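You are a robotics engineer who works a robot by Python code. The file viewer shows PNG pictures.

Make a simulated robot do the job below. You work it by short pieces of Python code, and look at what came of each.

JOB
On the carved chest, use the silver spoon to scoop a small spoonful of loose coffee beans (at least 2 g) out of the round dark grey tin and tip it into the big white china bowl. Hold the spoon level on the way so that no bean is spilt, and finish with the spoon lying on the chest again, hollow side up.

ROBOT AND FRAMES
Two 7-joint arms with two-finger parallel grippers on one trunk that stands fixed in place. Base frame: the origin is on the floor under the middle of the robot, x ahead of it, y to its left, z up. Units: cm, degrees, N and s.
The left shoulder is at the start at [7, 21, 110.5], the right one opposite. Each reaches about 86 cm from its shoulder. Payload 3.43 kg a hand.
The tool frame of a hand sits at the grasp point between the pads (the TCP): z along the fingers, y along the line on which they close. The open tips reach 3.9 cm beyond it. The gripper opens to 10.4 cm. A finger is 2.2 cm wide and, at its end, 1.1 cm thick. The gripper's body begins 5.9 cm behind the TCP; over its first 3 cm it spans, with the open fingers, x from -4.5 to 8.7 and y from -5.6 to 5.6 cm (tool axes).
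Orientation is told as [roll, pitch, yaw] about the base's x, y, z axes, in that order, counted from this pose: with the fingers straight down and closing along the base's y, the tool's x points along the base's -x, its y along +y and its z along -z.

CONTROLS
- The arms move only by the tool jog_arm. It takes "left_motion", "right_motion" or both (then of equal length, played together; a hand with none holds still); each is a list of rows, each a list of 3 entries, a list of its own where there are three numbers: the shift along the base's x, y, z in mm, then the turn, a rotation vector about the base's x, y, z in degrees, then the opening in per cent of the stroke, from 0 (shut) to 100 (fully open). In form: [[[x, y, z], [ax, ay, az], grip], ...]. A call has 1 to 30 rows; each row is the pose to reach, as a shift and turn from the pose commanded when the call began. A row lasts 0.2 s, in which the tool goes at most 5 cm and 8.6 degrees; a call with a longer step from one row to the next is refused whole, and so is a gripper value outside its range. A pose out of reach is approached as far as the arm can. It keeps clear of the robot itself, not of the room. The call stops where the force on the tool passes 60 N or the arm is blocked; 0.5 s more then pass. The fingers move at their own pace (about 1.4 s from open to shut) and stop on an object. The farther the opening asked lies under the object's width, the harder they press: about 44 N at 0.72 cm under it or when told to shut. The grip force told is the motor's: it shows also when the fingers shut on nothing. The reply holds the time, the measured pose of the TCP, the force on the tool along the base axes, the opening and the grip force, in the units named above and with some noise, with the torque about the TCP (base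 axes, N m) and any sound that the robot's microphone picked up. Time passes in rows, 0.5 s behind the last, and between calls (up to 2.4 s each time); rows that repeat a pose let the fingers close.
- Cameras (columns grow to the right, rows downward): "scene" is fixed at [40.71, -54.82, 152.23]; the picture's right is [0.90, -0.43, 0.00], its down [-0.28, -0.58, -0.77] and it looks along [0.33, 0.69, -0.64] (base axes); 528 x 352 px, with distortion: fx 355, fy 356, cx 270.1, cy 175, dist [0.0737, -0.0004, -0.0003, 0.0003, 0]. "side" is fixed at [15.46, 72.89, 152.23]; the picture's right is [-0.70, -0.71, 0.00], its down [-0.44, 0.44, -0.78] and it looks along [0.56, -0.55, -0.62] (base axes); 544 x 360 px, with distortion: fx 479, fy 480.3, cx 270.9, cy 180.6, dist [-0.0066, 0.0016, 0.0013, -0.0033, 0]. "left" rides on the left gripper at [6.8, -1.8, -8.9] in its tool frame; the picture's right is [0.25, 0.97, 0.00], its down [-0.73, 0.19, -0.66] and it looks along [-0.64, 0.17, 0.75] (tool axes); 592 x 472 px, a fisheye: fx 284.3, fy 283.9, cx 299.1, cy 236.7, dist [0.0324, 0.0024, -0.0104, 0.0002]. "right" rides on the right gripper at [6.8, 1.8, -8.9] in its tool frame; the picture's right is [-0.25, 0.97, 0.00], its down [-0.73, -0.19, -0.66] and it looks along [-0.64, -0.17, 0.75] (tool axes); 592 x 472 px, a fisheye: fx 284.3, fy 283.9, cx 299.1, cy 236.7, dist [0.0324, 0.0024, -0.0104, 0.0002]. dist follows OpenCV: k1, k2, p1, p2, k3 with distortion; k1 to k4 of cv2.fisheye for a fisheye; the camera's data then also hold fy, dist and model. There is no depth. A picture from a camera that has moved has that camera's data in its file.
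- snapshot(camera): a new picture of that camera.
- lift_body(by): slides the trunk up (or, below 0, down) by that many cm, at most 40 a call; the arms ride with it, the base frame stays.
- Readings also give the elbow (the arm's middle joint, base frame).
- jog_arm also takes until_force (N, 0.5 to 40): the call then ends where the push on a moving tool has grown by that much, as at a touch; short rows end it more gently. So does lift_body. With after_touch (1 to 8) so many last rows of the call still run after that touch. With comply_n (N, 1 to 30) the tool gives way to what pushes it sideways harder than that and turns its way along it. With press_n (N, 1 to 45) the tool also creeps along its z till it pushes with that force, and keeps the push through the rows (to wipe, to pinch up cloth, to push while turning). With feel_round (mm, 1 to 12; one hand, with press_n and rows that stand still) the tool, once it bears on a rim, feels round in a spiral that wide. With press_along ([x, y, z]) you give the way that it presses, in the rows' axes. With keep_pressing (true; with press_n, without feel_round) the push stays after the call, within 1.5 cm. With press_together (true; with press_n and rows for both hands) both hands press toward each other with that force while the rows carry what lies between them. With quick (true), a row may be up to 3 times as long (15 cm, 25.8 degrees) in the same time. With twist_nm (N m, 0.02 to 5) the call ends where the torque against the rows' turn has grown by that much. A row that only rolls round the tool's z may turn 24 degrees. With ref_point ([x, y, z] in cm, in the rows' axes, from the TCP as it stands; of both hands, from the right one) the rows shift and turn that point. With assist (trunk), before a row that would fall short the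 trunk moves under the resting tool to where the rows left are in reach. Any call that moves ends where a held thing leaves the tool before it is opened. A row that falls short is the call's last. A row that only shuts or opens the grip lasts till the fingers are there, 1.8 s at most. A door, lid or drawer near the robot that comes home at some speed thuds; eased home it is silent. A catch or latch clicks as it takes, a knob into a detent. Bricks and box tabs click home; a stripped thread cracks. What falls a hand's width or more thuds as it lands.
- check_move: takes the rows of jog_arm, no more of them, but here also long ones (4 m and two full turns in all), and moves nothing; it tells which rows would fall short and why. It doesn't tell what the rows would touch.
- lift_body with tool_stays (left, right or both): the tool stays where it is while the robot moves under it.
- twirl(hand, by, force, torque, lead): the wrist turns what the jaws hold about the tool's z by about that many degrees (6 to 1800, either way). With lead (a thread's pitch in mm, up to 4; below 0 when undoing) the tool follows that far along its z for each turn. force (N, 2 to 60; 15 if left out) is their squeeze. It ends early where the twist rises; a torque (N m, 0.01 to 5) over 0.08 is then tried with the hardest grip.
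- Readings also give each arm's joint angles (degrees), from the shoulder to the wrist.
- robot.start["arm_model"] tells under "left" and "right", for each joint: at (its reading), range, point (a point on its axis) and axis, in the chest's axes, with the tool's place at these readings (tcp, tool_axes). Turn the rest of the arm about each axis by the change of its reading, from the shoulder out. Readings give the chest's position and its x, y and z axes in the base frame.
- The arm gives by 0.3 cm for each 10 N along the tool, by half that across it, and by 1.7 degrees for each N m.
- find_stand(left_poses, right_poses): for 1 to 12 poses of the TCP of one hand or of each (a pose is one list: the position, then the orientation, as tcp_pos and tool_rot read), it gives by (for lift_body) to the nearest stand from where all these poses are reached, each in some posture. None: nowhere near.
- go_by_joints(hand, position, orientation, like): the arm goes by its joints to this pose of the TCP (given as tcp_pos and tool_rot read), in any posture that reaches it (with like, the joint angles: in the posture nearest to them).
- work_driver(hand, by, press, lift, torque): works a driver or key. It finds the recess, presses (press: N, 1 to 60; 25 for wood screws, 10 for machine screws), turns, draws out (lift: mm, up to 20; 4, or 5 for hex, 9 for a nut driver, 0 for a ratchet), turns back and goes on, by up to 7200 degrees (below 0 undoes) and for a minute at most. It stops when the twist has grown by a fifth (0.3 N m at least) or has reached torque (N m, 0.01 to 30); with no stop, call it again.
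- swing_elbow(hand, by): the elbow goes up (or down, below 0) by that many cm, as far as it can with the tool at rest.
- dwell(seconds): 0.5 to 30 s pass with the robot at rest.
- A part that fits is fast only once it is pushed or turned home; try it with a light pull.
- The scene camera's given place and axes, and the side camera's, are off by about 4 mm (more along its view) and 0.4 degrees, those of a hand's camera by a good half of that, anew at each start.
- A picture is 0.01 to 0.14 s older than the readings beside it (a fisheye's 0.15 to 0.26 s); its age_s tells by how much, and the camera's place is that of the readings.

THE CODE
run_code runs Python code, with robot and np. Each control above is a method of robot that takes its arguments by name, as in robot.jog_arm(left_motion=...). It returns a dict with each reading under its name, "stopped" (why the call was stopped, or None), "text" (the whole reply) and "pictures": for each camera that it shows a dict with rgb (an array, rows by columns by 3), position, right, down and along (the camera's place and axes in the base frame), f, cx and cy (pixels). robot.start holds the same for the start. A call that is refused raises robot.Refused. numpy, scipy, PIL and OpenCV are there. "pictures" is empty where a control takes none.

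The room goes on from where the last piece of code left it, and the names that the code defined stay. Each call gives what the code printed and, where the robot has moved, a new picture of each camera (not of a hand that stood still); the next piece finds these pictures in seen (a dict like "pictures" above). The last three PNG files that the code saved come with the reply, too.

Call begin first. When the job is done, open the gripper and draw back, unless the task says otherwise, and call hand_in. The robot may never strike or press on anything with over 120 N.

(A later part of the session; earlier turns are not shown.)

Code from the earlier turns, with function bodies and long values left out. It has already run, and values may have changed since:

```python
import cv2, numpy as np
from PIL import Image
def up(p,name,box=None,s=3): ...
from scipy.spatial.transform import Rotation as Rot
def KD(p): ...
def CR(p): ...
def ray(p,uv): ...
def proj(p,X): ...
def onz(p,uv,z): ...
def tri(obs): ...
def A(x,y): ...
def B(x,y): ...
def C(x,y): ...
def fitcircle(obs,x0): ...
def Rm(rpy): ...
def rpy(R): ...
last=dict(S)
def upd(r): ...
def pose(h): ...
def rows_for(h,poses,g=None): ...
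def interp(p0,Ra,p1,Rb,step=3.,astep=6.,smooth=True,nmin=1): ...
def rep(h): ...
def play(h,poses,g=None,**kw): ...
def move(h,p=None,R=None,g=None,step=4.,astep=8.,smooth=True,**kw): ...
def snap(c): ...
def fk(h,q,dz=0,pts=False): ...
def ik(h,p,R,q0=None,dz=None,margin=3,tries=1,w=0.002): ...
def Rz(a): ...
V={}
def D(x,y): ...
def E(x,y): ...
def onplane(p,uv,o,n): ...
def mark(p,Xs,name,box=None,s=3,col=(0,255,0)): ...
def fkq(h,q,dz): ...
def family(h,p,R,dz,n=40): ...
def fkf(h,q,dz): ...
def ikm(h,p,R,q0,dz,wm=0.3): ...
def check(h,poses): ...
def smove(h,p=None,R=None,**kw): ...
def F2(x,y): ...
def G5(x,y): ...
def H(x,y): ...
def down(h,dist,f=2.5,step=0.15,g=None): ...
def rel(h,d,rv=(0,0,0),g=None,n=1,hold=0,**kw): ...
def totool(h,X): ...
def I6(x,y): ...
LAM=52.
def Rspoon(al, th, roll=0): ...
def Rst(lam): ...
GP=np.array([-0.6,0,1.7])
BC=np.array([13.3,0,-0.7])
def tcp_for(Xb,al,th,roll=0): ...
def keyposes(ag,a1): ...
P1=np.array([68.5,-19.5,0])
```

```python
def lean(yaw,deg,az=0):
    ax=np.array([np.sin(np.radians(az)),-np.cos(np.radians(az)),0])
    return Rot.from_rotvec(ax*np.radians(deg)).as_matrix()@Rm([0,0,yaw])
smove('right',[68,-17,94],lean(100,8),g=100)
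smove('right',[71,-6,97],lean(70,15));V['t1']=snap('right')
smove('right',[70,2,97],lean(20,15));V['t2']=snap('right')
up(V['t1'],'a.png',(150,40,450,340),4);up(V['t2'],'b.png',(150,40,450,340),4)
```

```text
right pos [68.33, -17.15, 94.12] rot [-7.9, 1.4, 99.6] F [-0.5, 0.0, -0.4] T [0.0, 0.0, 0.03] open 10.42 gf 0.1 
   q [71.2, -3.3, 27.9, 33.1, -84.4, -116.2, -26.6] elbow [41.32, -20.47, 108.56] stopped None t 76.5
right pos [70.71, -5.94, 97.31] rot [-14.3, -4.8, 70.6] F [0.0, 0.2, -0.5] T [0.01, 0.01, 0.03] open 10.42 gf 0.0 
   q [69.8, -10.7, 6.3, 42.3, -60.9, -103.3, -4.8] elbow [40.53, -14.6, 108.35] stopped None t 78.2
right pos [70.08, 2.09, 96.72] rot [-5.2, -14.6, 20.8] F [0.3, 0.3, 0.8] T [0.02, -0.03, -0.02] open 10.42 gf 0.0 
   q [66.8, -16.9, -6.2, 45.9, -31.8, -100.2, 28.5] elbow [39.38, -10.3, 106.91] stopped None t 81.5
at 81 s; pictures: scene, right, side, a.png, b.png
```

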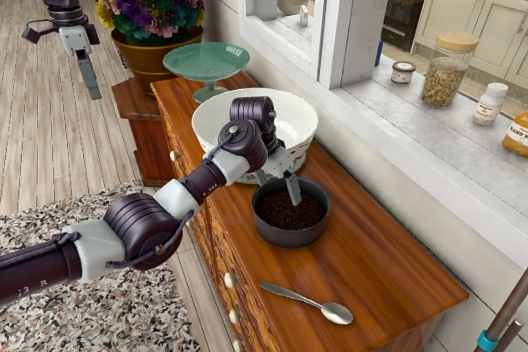

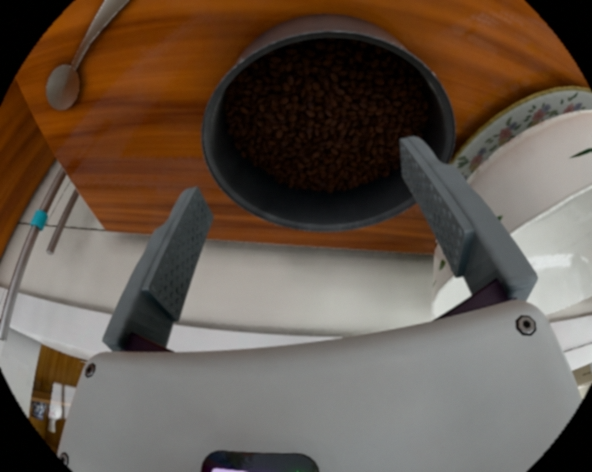

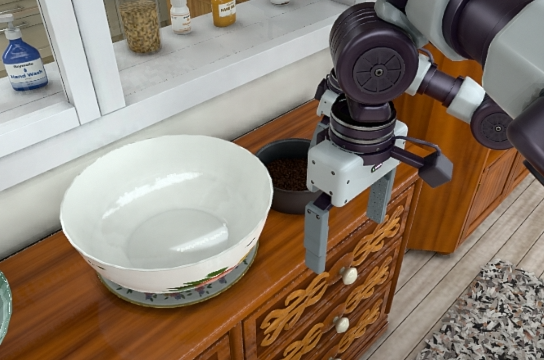

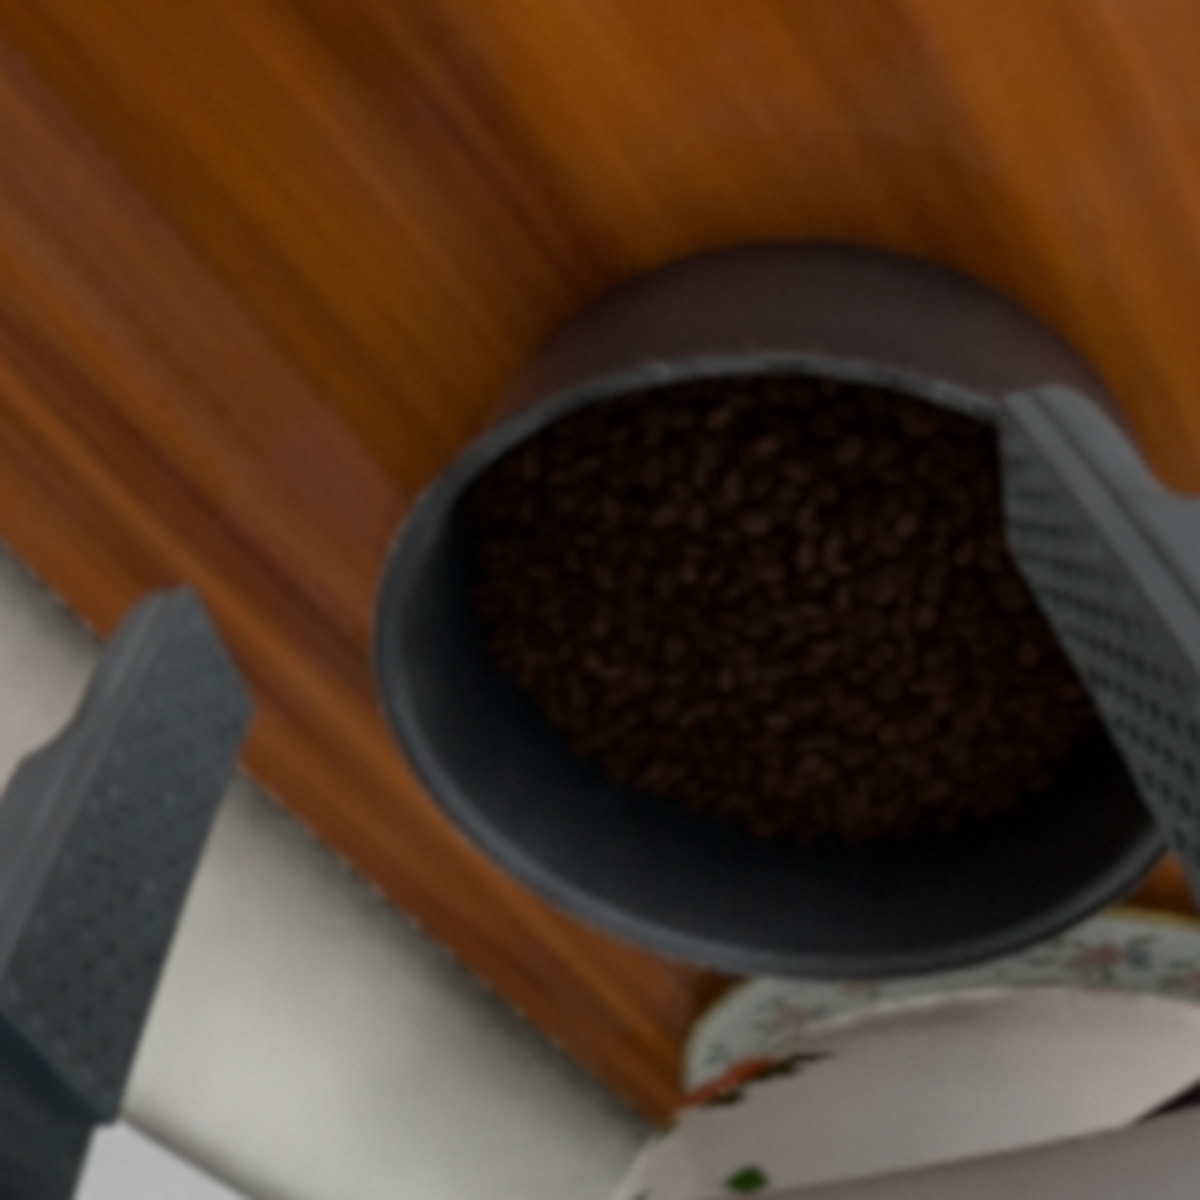

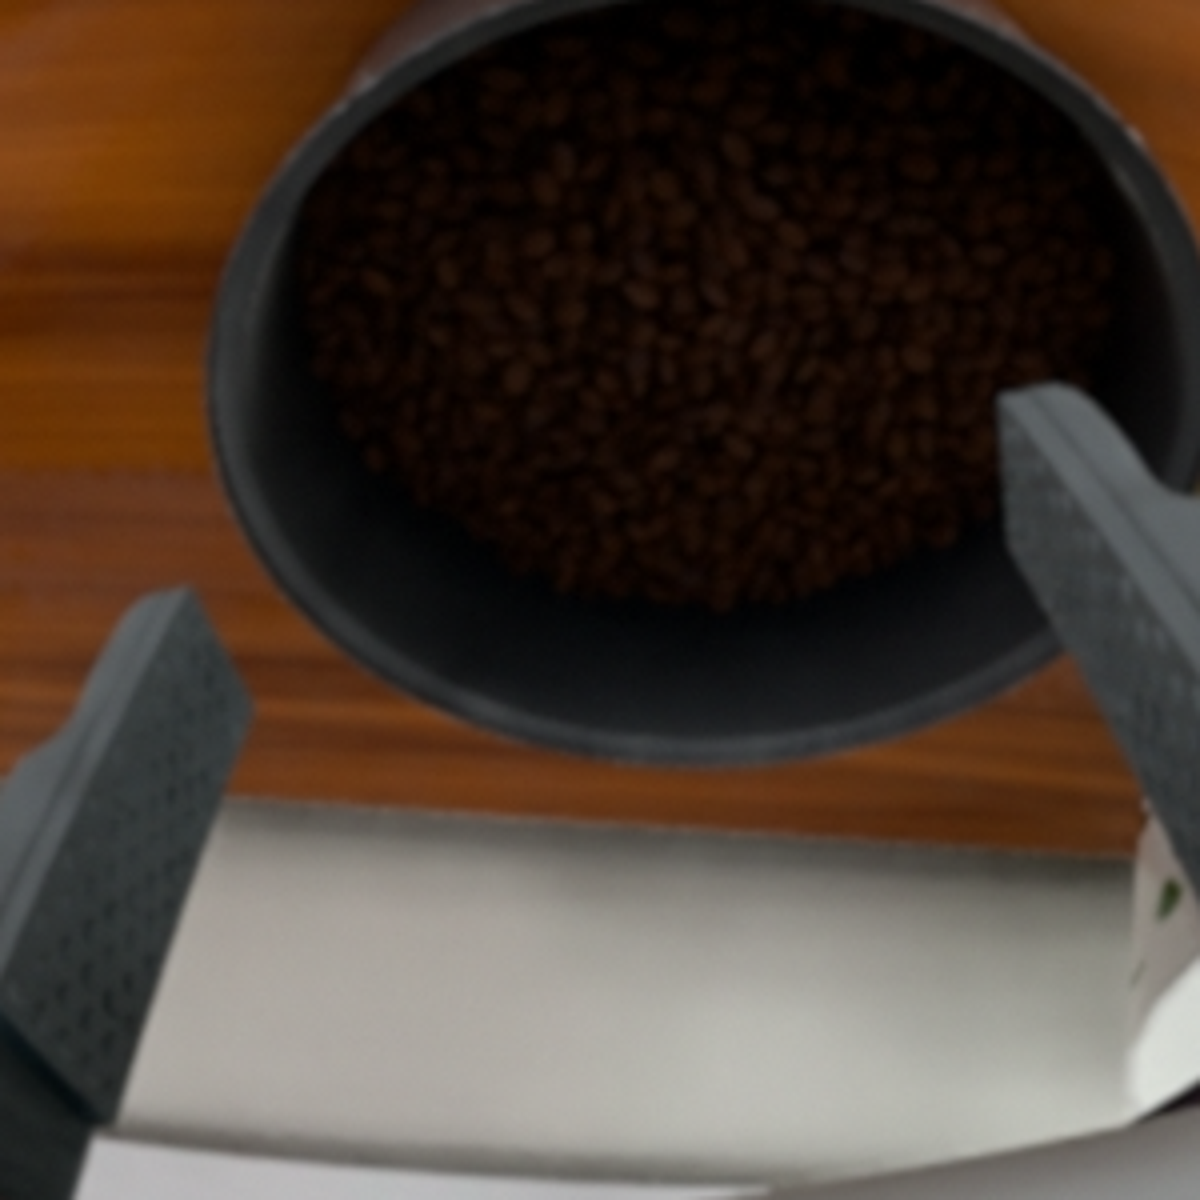

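```python
def J(x,y): return (150+x/4-.5,40+y/4-.5)
tin=fitcircle([(V['t1'],[J(374,650),J(420,500),J(560,395),J(780,352),J(980,390),J(430,795),J(600,922),J(850,978),J(1050,940)]),
 (V['t2'],[J(208,380),J(260,190),J(360,80),J(260,560),J(450,720),J(690,768),J(950,720),J(1135,135),(322,31)])],[75,5,86,10]);print('outer rim',tin)
tini=fitcircle([(V['t1'],[J(560,418),J(780,376),J(980,412),J(600,897),J(850,953)]),(V['t2'],[J(380,115),J(1060,115),J(690,738),J(450,690),J(950,692)])],[75,5,86,10]);print('inner',tini)
print('bean edge',fitcircle([(V['t1'],[J(478,590),J(520,690),J(640,785),J(820,840),J(980,815),J(1070,755)]),(V['t2'],[J(305,290),J(360,440),J(500,555),J(720,608),J(900,560),J(1110,300)])],[75,5,81,9]))
from scipy.ndimage import map_coordinates,gaussian_filter
def ortho(p,xs,ys,z):
    X,Y=np.meshgrid(xs,ys,indexing='ij');uv=proj(p,np.c_[X.ravel(),Y.ravel(),np.full(X.size,z)])
    g=p['rgb'].astype(float)[...,0]
    return map_coordinates(g,[uv[:,1],uv[:,0]],order=1).reshape(X.shape)
def ncc(a,b):
    a=a-gaussian_filter(a,8);b=b-gaussian_filter(b,8);return (a*b).sum()/np.sqrt((a*a).sum()*(b*b).sum())
for cx,cy in [(75.5,5),(71,6),(80,5),(75.5,10),(76,1)]:
    best=[]
    for z in np.arange(79,84.1,0.2):
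        xs=cx+np.arange(-2.5,2.5,.1);ys=cy+np.arange(-2.5,2.5,.1)
        a=ortho(V['t1'],xs,ys,z)
        best.append((max(ncc(a,ortho(V['t2'],xs+dx,ys+dy,z)) for dx in (-.2,0,.2) for dy in (0,)),z))
    print(cx,cy,np.round(sorted(best)[-3:],2).tolist())
```

```text
outer rim (array([75.72,  4.66, 86.05, 10.25]), array([ 0.06,  0.01, -0.08, -0.06,  0.  ,  0.11, -0.12, -0.06,  0.06, -0.07,  0.08,  0.09, -0.06,  0.08, -0.03,  0.01,  0.03, -0.05]))
inner (array([75.71,  4.62, 85.66,  9.57]), array([-0.01, -0.11,  0.06, -0.03, -0.1 ,  0.01,  0.03, -0.16,  0.15,  0.17]))
bean edge (array([75.8 ,  4.86, 80.9 ,  9.38]), array([ 0.04,  0.19,  0.01,  0.28,  0.11, -0.21,  0.16, -0.05, -0.26, -0.01, -0.25,  0.01]))
75.5 5 [[0.55, 81.4], [0.76, 81.0], [0.79, 81.2]]
71 6 [[0.23, 81.4], [0.29, 81.0], [0.33, 81.2]]
80 5 [[0.54, 81.4], [0.72, 81.0], [0.72, 81.2]]
75.5 10 [[0.42, 81.4], [0.52, 81.0], [0.53, 81.2]]
76 1 [[0.56, 80.8], [0.75, 81.2], [0.75, 81.0]]
at 81 s; pictures: none, as the robot has not moved
```

```python
TC=np.array([75.7,4.7,0])
smove('right',[68,-18,98],lean(20,30))
smove('right',[52,-42,90],lean(0,45,-10))
p=V['r16']
neck=onz(p,(292.5,111),78.8);end=onz(p,(333.5,266),78.5);tip=onz(p,(268,3),78.7);print(tip,neck,end)
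sc3=snap('scene');up(sc3,'a.png',(240,260,380,340),8)
d=neck-end;d[2]=0;d/=np.linalg.norm(d);al=np.degrees(np.arctan2(d[1],d[0]));print(al)
gp=neck-9.7*d;gp[2]=78.85;print(gp)
Rg=Rspoon(al,0)@Rst(LAM);pg=gp-Rg@GP;print(pg,rpy(Rg))
print(check('left',[(np.array([48,15,108.]),Rm([0,0,60])),(np.array([52,0,102.]),Rm([0,25,125])),(pg+[0,0,8],Rg),(pg,Rg)]))
```

```text
right pos [68.09, -18.1, 98.18] rot [-11.4, -27.8, 23.1] F [0.4, 0.6, 0.6] T [0.0, 0.0, -0.01] open 10.42 gf 0.1 
   q [50.7, -9.2, 17.7, 86.0, -48.7, -109.7, 12.9] elbow [36.19, -16.27, 97.52] stopped None t 83.5
right pos [51.97, -42.1, 90.04] rot [-9.9, -44.0, 3.8] F [-1.4, -0.4, -0.1] T [-0.01, -0.01, 0.06] open 10.42 gf 0.1 
   q [43.2, -16.0, 73.6, 118.5, -41.0, -97.7, -36.7] elbow [31.67, -14.04, 92.78] stopped None t 86.5
[ 73.71 -26.53  78.7 ] [ 69.58 -20.95  78.8 ] [59.96 -9.33 78.5 ]
-50.37228317505656
[ 63.39 -13.48  78.85]
[ 62.77 -12.73  80.37] [  0.    52.   129.63]
left hand would fall short: row 1, 2, 3, 4 (row 1: joint 5, 7 at its end (1 is at the shoulder); short by 16.6 cm and 38.0 degrees; another posture of the arm reaches the last pose; with assist the robot looks for a place from which the rows are in reach)
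at 86 s; pictures: scene, right, side, a.png
```

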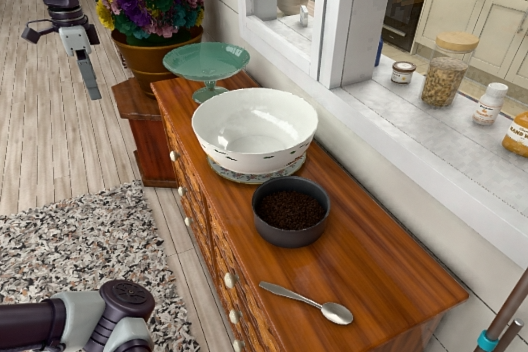

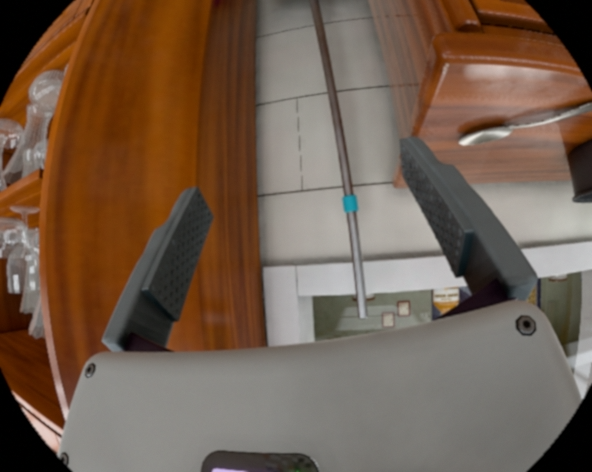

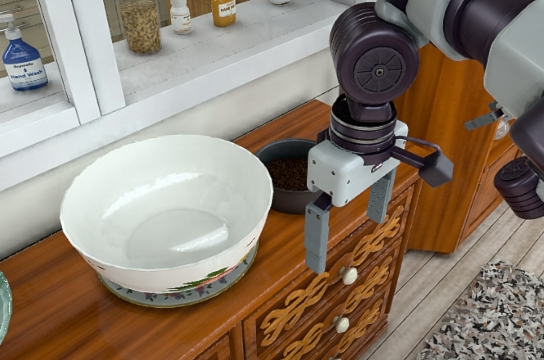

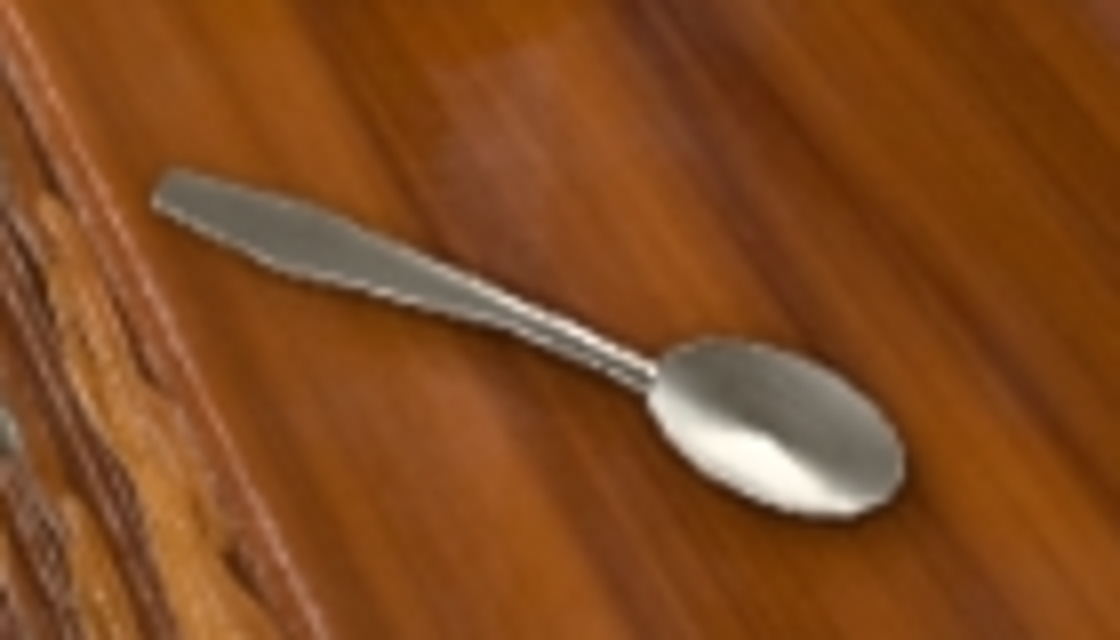

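```python
path=[(np.array([45,28,112.]),Rm([0,0,-70])),(np.array([48,20,110.]),Rm([0,10,-140])),(np.array([53,8,104.]),Rm([0,30,165])),(np.array([58,-7,95.]),Rm([0,45,135])),(pg+[0,0,8],Rg),(pg,Rg)]
t=check('left',path);print(t)
if 'every row' in t:
    for p_,R_ in path[:4]: smove('left',p_,R_,astep=8.4,step=4.8,smooth=False)
```

```text
left hand would fall short: row 3, 4, 5, 6 (row 3: joint 5, 7 at its end (1 is at the shoulder); short by 6.9 cm and 146.0 degrees; another posture of the arm reaches the last pose; with assist the robot looks for a place from which the rows are in reach)
at 86 s; pictures: scene, side
```

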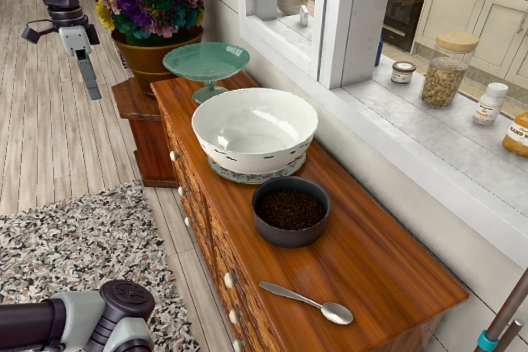

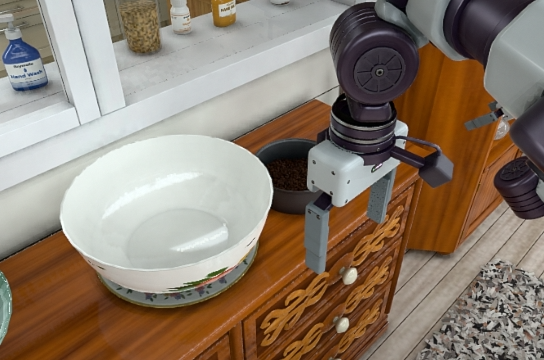

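```python
for p_,R_ in path[:4]: smove('left',p_,R_,astep=8.4,step=4.8)
print(check('left',path[4:]))
```

```text
left pos [44.91, 27.93, 111.95] rot [-0.2, -0.2, -70.0] F [-0.8, 1.2, 0.5] T [-0.02, 0.0, 0.03] open 10.42 gf 0.1 
   q [148.4, 37.6, -136.0, 110.8, -70.8, 38.7, 81.5] elbow [24.02, 41.13, 141.17] stopped None t 89.4
left pos [48.07, 20.1, 109.93] rot [0.1, 9.8, -139.9] F [-0.2, 0.4, -0.7] T [0.01, 0.02, -0.01] open 10.42 gf 0.1 
   q [141.4, 26.5, -127.7, 113.8, -67.3, 27.9, 28.5] elbow [28.82, 34.58, 142.19] stopped None t 93.0
left pos [52.96, 8.09, 104.14] rot [0.4, 30.4, 165.2] F [0.3, 0.0, -0.3] T [-0.02, -0.03, 0.03] open 10.42 gf 0.1 
   q [130.3, 19.9, -124.4, 120.6, -50.6, -6.8, -7.8] elbow [34.08, 30.67, 138.27] stopped None t 95.8
left pos [57.91, -7.44, 94.89] rot [-0.5, 44.7, 134.4] F [-0.7, -0.4, -0.5] T [-0.02, -0.02, 0.02] open 10.42 gf 0.0 
   q [108.7, 10.2, -125.9, 103.3, -22.9, -21.4, -47.7] elbow [41.26, 24.84, 127.46] stopped None t 97.9
every row is in reach
at 98 s; pictures: scene, left, side
```

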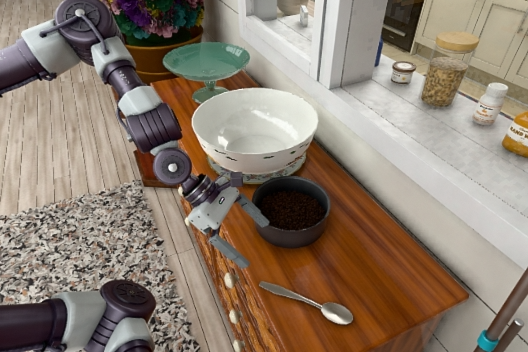

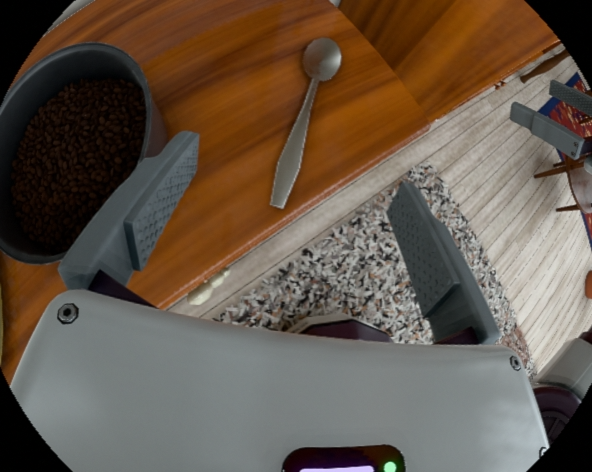

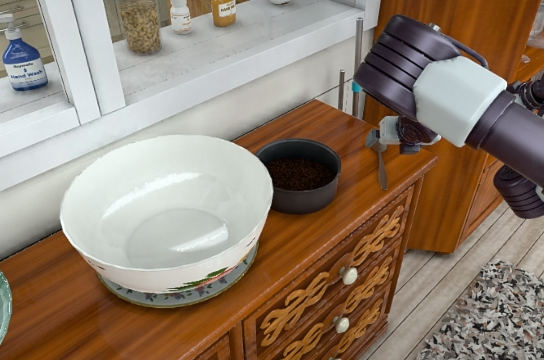

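```python
V['l1']=seen['left']
smove('left',pg+[0,0,7],Rg,g=32)
smove('left',pg+[0,0,3],Rg,step=1.5);upd(robot.dwell(seconds=0.6))
V['l2']=snap('left')
SP=[(0,78.7),(3.6,78.2),(7.2,78.8),(11,79.1),(14,79.15),(16.9,78.95),(21.8,78.4)]
mark(V['l2'],[np.r_[(neck-(s-7.2)*d)[:2],z] for s,z in SP],'a.png',(170,0,430,340),3)
```

```text
left pos [62.8, -12.34, 87.27] rot [0.5, 51.9, 130.4] F [0.3, -0.1, 0.0] T [0.0, 0.0, 0.01] open 3.24 gf 0.0 
   q [91.8, 5.6, -126.0, 82.5, -7.6, -17.7, -66.8] elbow [42.65, 21.87, 116.95] stopped None t 99.1
left pos [62.76, -12.83, 83.44] rot [-0.5, 52.2, 129.1] F [0.0, 0.4, -0.3] T [0.02, 0.01, 0.0] open 3.27 gf 0.1 
   q [85.1, 5.2, -124.0, 77.5, -6.1, -17.6, -73.4] elbow [42.47, 21.48, 113.23] stopped None t 100.3
at 101 s; pictures: scene, left, side, a.png
```

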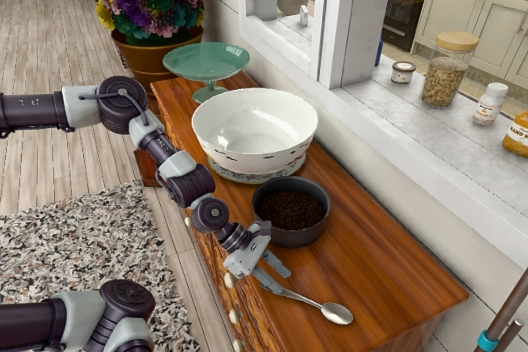

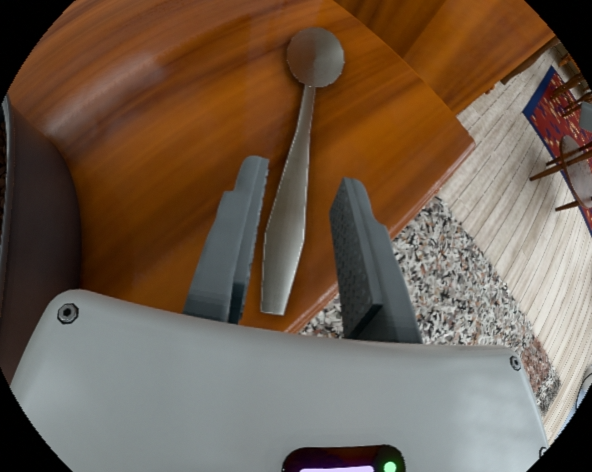

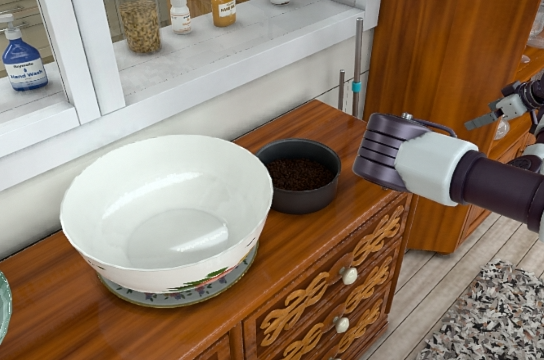

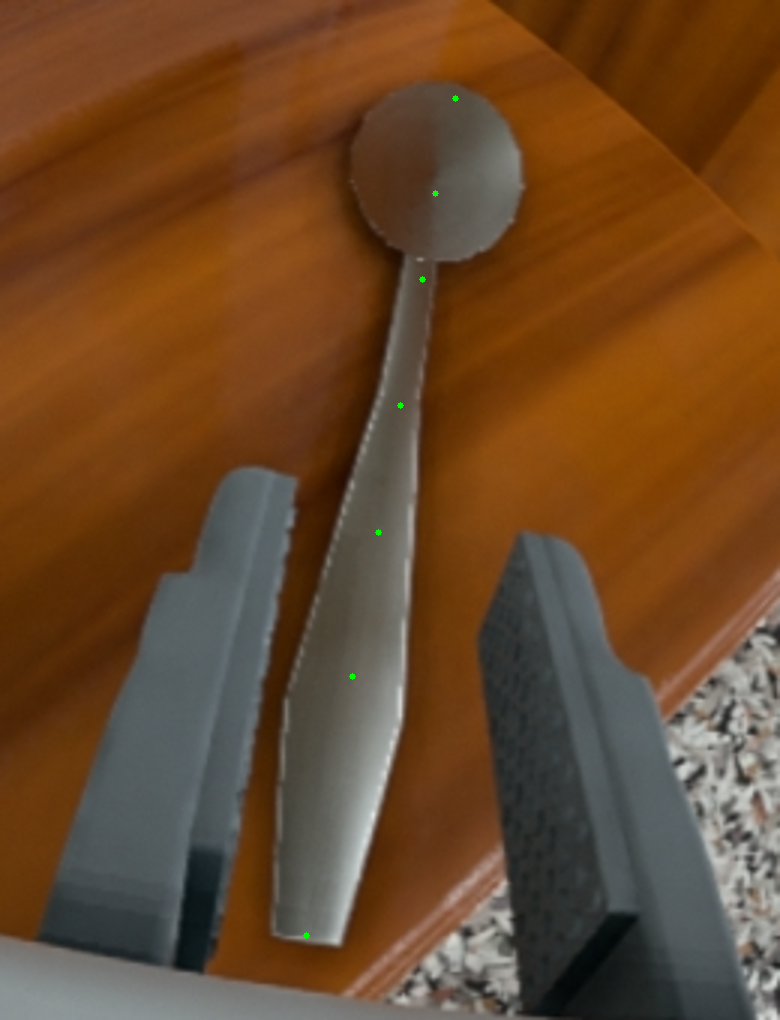

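```python
def L(x,y): return (170+x/3-.5,y/3-.5)
def toolcam(h,p):
    P,R=pose(h);t=dict(p);t.update(position=(p['position']-P)@R,right=p['right']@R,down=p['down']@R,along=p['along']@R);return t
tl=toolcam('left',V['l2']);print(tl['position'],CR(tl))
for uv,x in [(L(297,479),1.1),(L(524,531),1.1),(L(477,640),-1.1)]: print('tip',onplane(tl,uv,np.array([x,0,0]),np.array([1.,0,0])))
p=V['l2']
for z in (78.7,78.95,79.2):
    a=onz(p,L(286,700),z);b=onz(p,L(403,722),z);print(z,a,b,(a+b)/2,np.linalg.norm(a-b))
print('neck',tri([(V['l1'],(315,80.5)),(p,L(420,258)),(sc3,(240+652/8-.5,260+383/8-.5))]))
print('end',tri([(V['l1'],(277,207)),(p,L(307,940)),(sc3,(240+162/8-.5,260+190/8-.5))]))
print('wide',tri([(V['l1'],(289,166)),(p,L(344,711)),(sc3,(240+298/8-.5,260+237/8-.5))]))
print('tip',tri([(V['l1'],(324,37)),(p,L(447,83)),(sc3,(240+895/8-.5,260+488/8-.5))]))
print('apex',tri([(V['l1'],(321.5,62)),(p,L(436,178)),(sc3,(240+772/8-.5,260+437/8-.5))]))
```

```text
[ 6.92 -1.95 -9.05] [[ 0.25  0.97 -0.  ]
 [-0.73  0.19 -0.66]
 [-0.63  0.17  0.75]]
tip [ 1.1  -1.86  2.86]
tip [1.1  1.83 2.92]
tip [-1.1   1.75  2.83]
78.7 [ 63.86 -12.27  78.7 ] [ 62.12 -13.73  78.7 ] [ 62.99 -13.    78.7 ] 2.2703082341585685
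78.95 [ 63.84 -12.22  78.95] [ 62.13 -13.66  78.95] [ 62.98 -12.94  78.95] 2.234179840871515
79.2 [ 63.82 -12.18  79.2 ] [ 62.13 -13.59  79.2 ] [ 62.97 -12.88  79.2 ] 2.1980514475844566
neck (array([ 69.77, -21.21,  78.84]), [array([1.3, 1.5]), array([1.7, 3.5]), array([ 1.7, -1.4])])
end (array([60.01, -9.61, 78.  ]), [array([0.6, 2.2]), array([0.8, 2.3]), array([ 1.6, -0.2])])
wide (array([ 62.84, -12.97,  78.49]), [array([0.8, 1.7]), array([1.1, 3. ]), array([ 1.5, -0.5])])
tip (array([ 74.4 , -26.33,  78.84]), [array([3.6, 3.3]), array([0.1, 3.1]), array([ 2.5, -2.9])])
apex (array([ 71.89, -23.78,  78.47]), [array([1. , 0.8]), array([1.1, 2.5]), array([ 1.2, -1.1])])
at 101 s; pictures: none, as the robot has not moved
```

```python
wide=np.array([62.95,-13.0,0]);al=-50.2;d=Rspoon(al,0)[:,0]
Rg=Rspoon(al,0)@Rst(LAM);pg=wide-1.06*d+[0,0,80.45]
smove('left',pg+[0,0,1.8],Rg,g=29,step=0.6)
smove('left',pg+[0,0,1.4],Rg,step=0.3)
V['l3']=snap('left');up(V['l3'],'a.png',(200,100,400,340),5)
```

```text
left pos [62.42, -12.02, 82.27] rot [0.3, 52.2, 129.7] F [-0.1, 0.8, 0.0] T [0.01, 0.0, 0.0] open 2.98 gf 0.0 
   q [83.8, 6.1, -124.6, 77.8, -4.5, -17.8, -74.5] elbow [42.25, 22.35, 111.8] stopped None t 102.0
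left pos [62.12, -12.27, 81.92] rot [-0.5, 51.8, 129.6] F [0.4, -0.5, 0.3] T [-0.01, 0.0, 0.03] open 2.98 gf 0.0 
   q [83.4, 5.5, -124.6, 77.6, -5.0, -18.8, -74.3] elbow [42.13, 21.64, 111.62] stopped None t 103.0
at 103 s; pictures: scene, left, side, a.png
```

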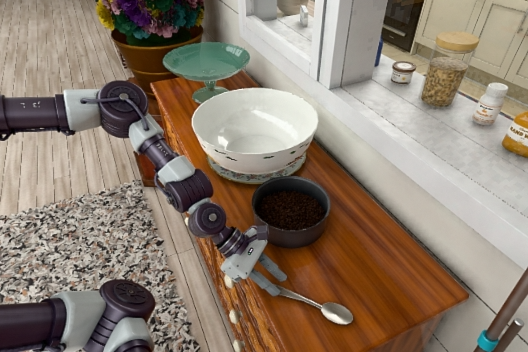

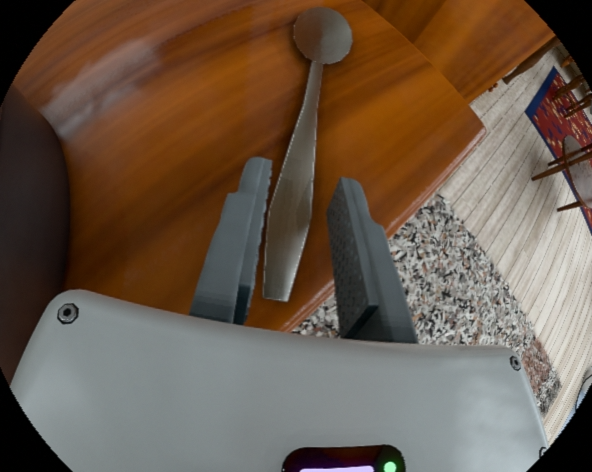

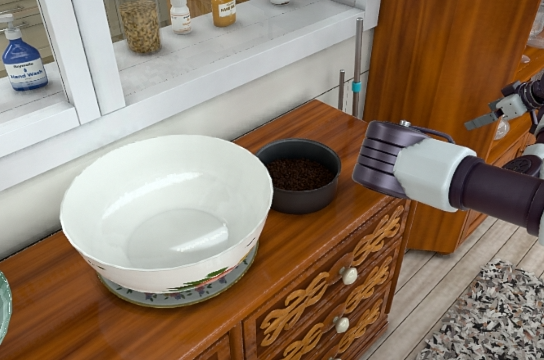

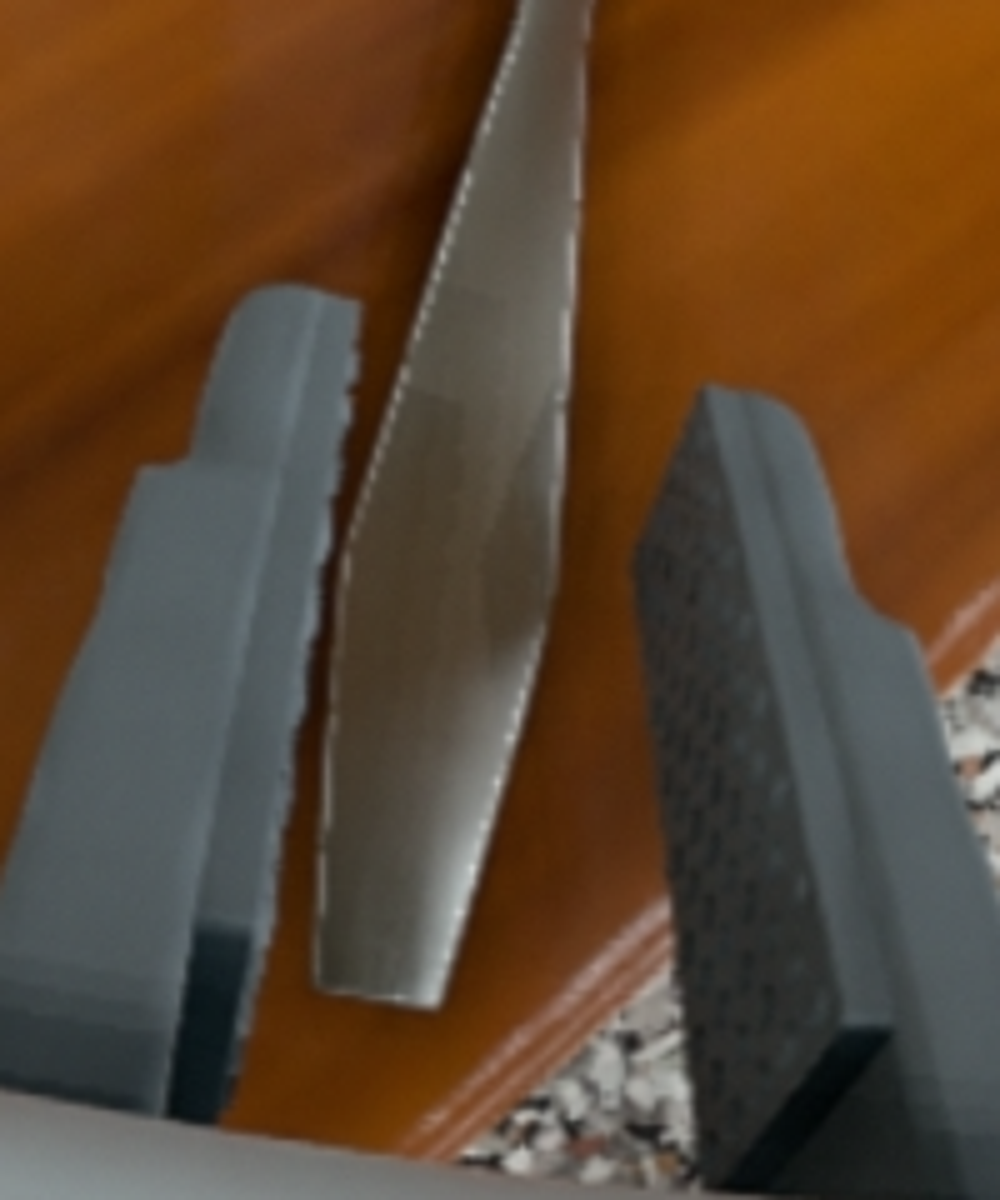

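```python
def M(x,y): return (200+x/5-.5,100+y/5-.5)
p=V['l3'];P,R=pose('left')
print((p['position']-P)@R)
Rs=Rspoon(al,0)
for uv in (M(343,565),M(556,595),M(378,1000),(316,62)):
    X=onz(p,uv,78.75);print(X,(X-P)@Rs)
tl=toolcam('left',p)
for uv,x in [(M(361,301),1.1),(M(704,384),1.1),(M(632,565),-1.1)]: X=onplane(tl,uv,np.array([x,0,0]),np.array([1.,0,0]));print('tip',X,(R@X)@Rs)
```

```text
[ 6.86 -1.82 -9.  ]
[ 63.7  -12.28  78.75] [ 1.02  1.21 -3.17]
[ 62.07 -13.83  78.75] [ 1.17 -1.04 -3.17]
[60.09 -9.71 78.75] [-3.27  0.08 -3.17]
[ 70.05 -21.43  78.75] [12.11  0.23 -3.17]
tip [ 1.1  -1.6   2.78] [ 2.86  1.62 -0.85]
tip [1.1  1.68 2.74] [ 2.84 -1.67 -0.84]
tip [-1.1   1.67  2.75] [ 1.48 -1.66 -2.57]
at 103 s; pictures: none, as the robot has not moved
```

```python
rel('left',-0.15*d+[0,0,-0.4],n=2)
down('left',1.6,f=2.5,step=0.06)
V['l4']=snap('left');up(V['l4'],'a.png',(200,100,400,340),5)
```

```text
left pos [62.05, -12.15, 81.56] rot [-0.4, 51.9, 129.7] F [1.0, -0.4, -0.4] T [-0.03, 0.01, -0.03] open 2.98 gf 0.0 
   q [83.0, 5.5, -124.7, 77.5, -4.7, -18.9, -74.5] elbow [42.06, 21.8, 111.71] stopped None t 103.8
left pos [62.1, -12.29, 80.5] rot [-0.5, 51.8, 129.6] F [0.1, 0.1, 0.0] T [-0.02, -0.01, -0.02] open 2.98 gf 0.2 
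   q [81.6, 5.0, -125.0, 75.8, -3.8, -18.5, -75.3] elbow [42.15, 21.47, 111.02] stopped stopped in row 23 (left hand): the force on the tool changed by as much as was asked; the commanded pose now lies on the row's line, as far along as the tool got t 108.8
at 109 s; pictures: scene, left, side, a.png
```

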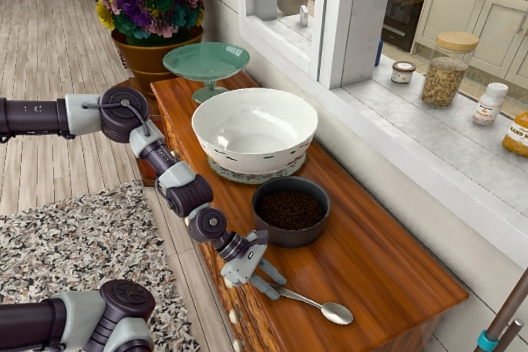

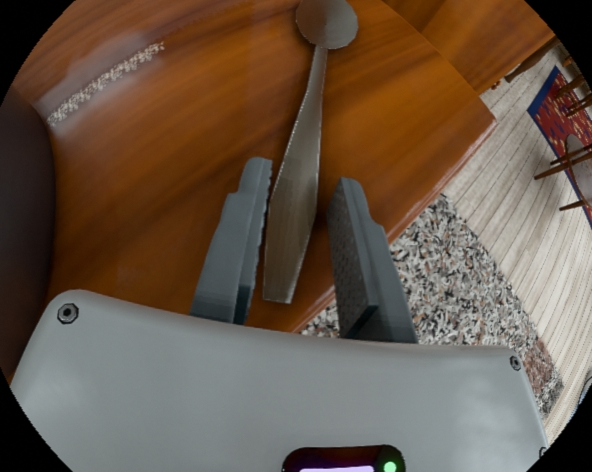

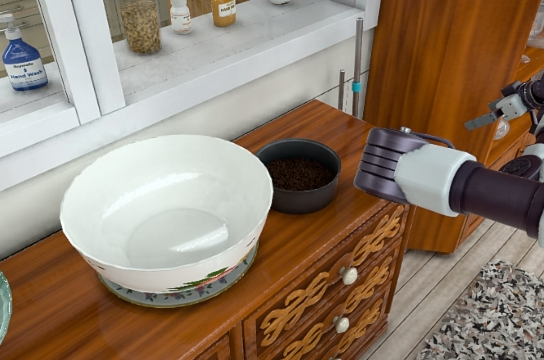

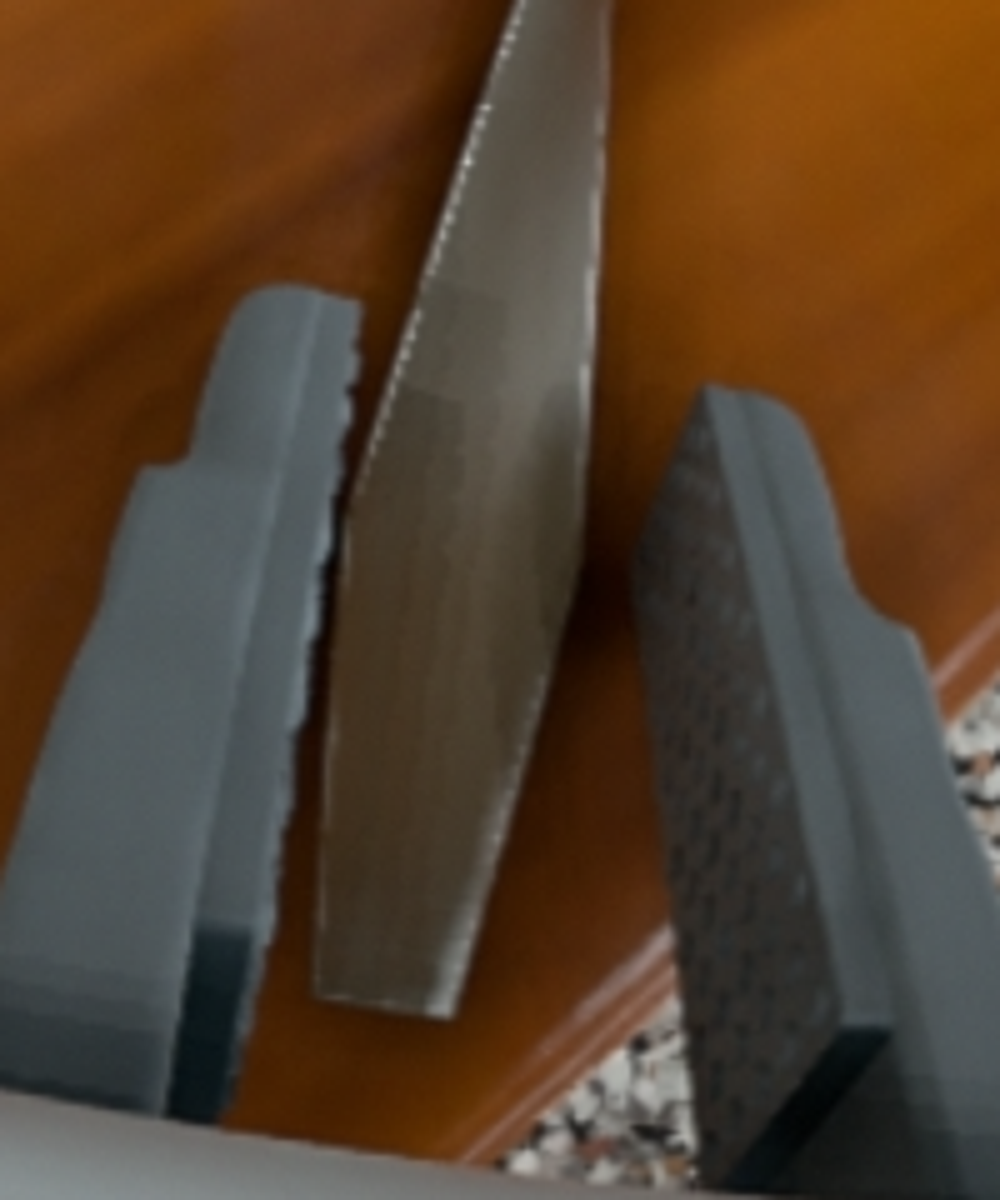

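```python
rel('left',[0,0,-0.08],g=0,hold=5)
V['l5']=snap('left');GRASP=pose('left')
rel('left',[0,0,2.5],n=6,hold=2)
V['l6']=snap('left')
def side(ps,name,box,s):
    x0,y0,x1,y1=box
    im=np.hstack([p['rgb'][y0:y1,x0:x1] for p in ps]);Image.fromarray(im).resize((im.shape[1]*s,im.shape[0]*s),Image.BICUBIC).save(name)
side([V['l4'],V['l5'],V['l6']],'a.png',(240,0,380,320),3)
```

```text
left pos [62.12, -12.26, 80.42] rot [-0.5, 51.8, 129.6] F [0.2, 0.3, 3.2] T [-0.01, -0.02, 0.02] open 1.96 gf 43.6 
   q [81.5, 5.0, -125.0, 75.6, -3.8, -18.3, -75.4] elbow [42.15, 21.47, 111.02] stopped None t 110.7
left pos [62.24, -12.28, 82.8] rot [-0.3, 51.6, 129.8] F [-0.1, 0.8, -0.3] T [0.04, 0.06, 0.02] open 1.96 gf 43.1 
   q [84.4, 6.1, -123.6, 79.2, -6.5, -19.2, -73.8] elbow [42.18, 22.25, 112.58] stopped None t 112.4
at 112 s; pictures: scene, left, side, a.png
```

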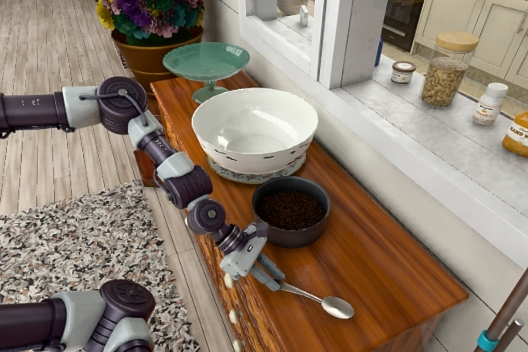

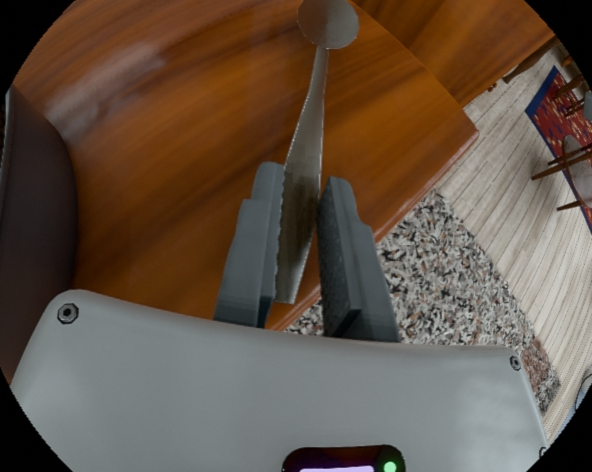

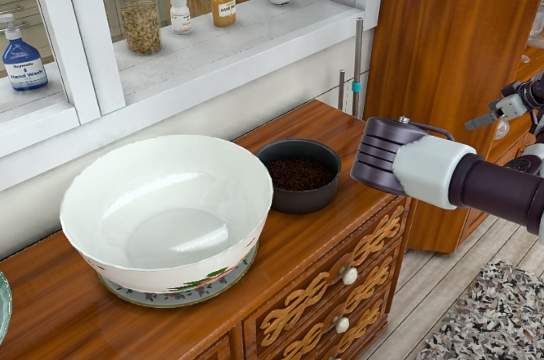

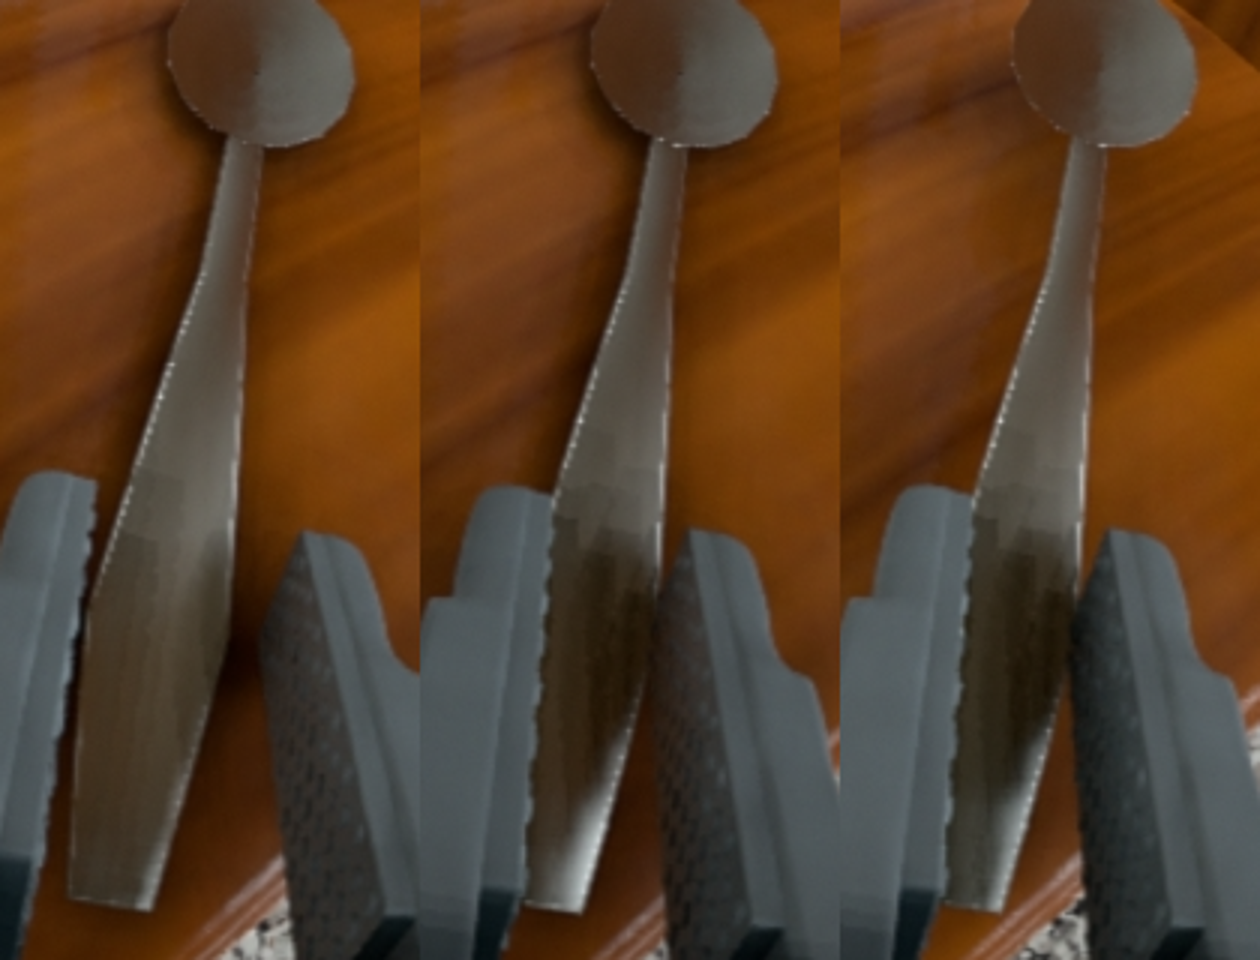

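```python
Pg,Rgm=GRASP
Rs0=Rspoon(-50.3,0)
RST=Rs0.T@Rgm                       # tool axes in spoon axes
APX=Rgm.T@(np.array([71.85,-23.7,78.05])-Pg)  # underside of the hollow, tool frame
print(APX,Rs0.T@(np.array([71.85,-23.7,78.05])-Pg))
def sp(Xa,al,th,roll=0):
    R=Rspoon(al,th,roll)@RST;return np.array(Xa,float)-R@APX,R
def spnow():
    P,R=pose('left');Rs=R@RST.T;return P+R@APX,Rot.from_matrix(Rs).as_euler('ZYX',degrees=True)
A1=-15.;d1=Rspoon(A1,0)[:,0]
# underside profile (from the apex, along d, n)
UND=np.array([[3.6,0.6],[2,0.2],[0,0],[-2,0.2],[-3.6,0.55],[-7,0.8],[-10.5,0.7],[-13.7,-0.05],[-18.4,0]])
def prof(r,z,th):
    c,s=np.cos(np.radians(th)),np.sin(np.radians(th))
    rr=r+UND[:,0]*c+UND[:,1]*s;zz=z-UND[:,0]*s+UND[:,1]*c
    return dict(tip=(round(rr[0],1),round(zz[0],1)),low=round(zz.min(),2),rim=round(np.interp(-9.4,rr[::-1],zz[::-1])-86.0,2))
KEY=[(-5.0,84.6,45),(-3.2,82.2,43),(-1.5,81.2,38),(0.8,80.6,33),(3.0,80.3,28.5),(4.0,80.6,25.5),(4.2,81.8,20.5),(4.0,83.5,14.5),(3.5,85.5,7.5),(2.5,88,0)]
for k in KEY: print(k,prof(*k))
def kp(k): return sp(TC+k[0]*d1+[0,0,k[1]],A1,k[2])
way=[sp([72,-23,92],-50,0),sp(TC+[0,-3,93],-22,10),kp((-4,89,45))]
print(check('left',way+[kp(k) for k in KEY]))
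for p_,R_ in way: smove('left',p_,R_)
print(spnow())
V['l7']=snap('left')
```

```text
[ 7.42 -0.09 13.27] [15.02  0.18 -2.37]
(-5.0, 84.6, 45) {'tip': (np.float64(-2.0), np.float64(82.5)), 'low': np.float64(82.48), 'rim': np.float64(4.13)}
(-3.2, 82.2, 43) {'tip': (np.float64(-0.2), np.float64(80.2)), 'low': np.float64(80.18), 'rim': np.float64(2.99)}
(-1.5, 81.2, 38) {'tip': (np.float64(1.7), np.float64(79.5)), 'low': np.float64(79.46), 'rim': np.float64(2.24)}
(0.8, 80.6, 33) {'tip': (np.float64(4.1), np.float64(79.1)), 'low': np.float64(79.14), 'rim': np.float64(1.55)}
(3.0, 80.3, 28.5) {'tip': (np.float64(6.5), np.float64(79.1)), 'low': np.float64(79.11), 'rim': np.float64(0.98)}
(4.0, 80.6, 25.5) {'tip': (np.float64(7.5), np.float64(79.6)), 'low': np.float64(79.59), 'rim': np.float64(0.95)}
(4.2, 81.8, 20.5) {'tip': (np.float64(7.8), np.float64(81.1)), 'low': np.float64(81.1), 'rim': np.float64(0.84)}
(4.0, 83.5, 14.5) {'tip': (np.float64(7.6), np.float64(83.2)), 'low': np.float64(83.18), 'rim': np.float64(0.92)}
(3.5, 85.5, 7.5) {'tip': (np.float64(7.1), np.float64(85.6)), 'low': np.float64(85.44), 'rim': np.float64(1.31)}
(2.5, 88, 0) {'tip': (np.float64(6.1), np.float64(88.6)), 'low': np.float64(87.95), 'rim': np.float64(2.37)}
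every row is in reach
left pos [61.94, -11.44, 94.3] rot [-0.6, 51.9, 130.1] F [0.6, -0.4, -0.8] T [0.06, 0.05, 0.01] open 1.96 gf 43.6 
   q [97.8, 10.5, -117.5, 91.1, -18.2, -19.3, -64.6] elbow [42.33, 24.84, 121.04] stopped None t 113.8
left pos [62.36, 6.74, 97.82] rot [0.1, 42.0, 157.9] F [0.8, 1.4, -0.7] T [0.01, 0.07, -0.01] open 1.96 gf 44.0 
   q [109.1, 25.5, -117.9, 105.9, -42.7, -23.8, -36.4] elbow [38.92, 33.9, 127.46] stopped None t 116.6
left pos [63.31, 7.97, 101.6] rot [-0.9, 6.9, 164.8] F [-0.6, 1.0, -1.2] T [0.01, 0.04, 0.02] open 1.96 gf 43.6 
   q [114.8, 5.3, -122.7, 66.1, -67.3, 28.8, -43.4] elbow [40.21, 21.68, 131.27] stopped None t 119.0
(array([72.04,  5.91, 89.32]), array([-14.62,  44.9 ,   0.66]))
at 119 s; pictures: scene, left, side
```

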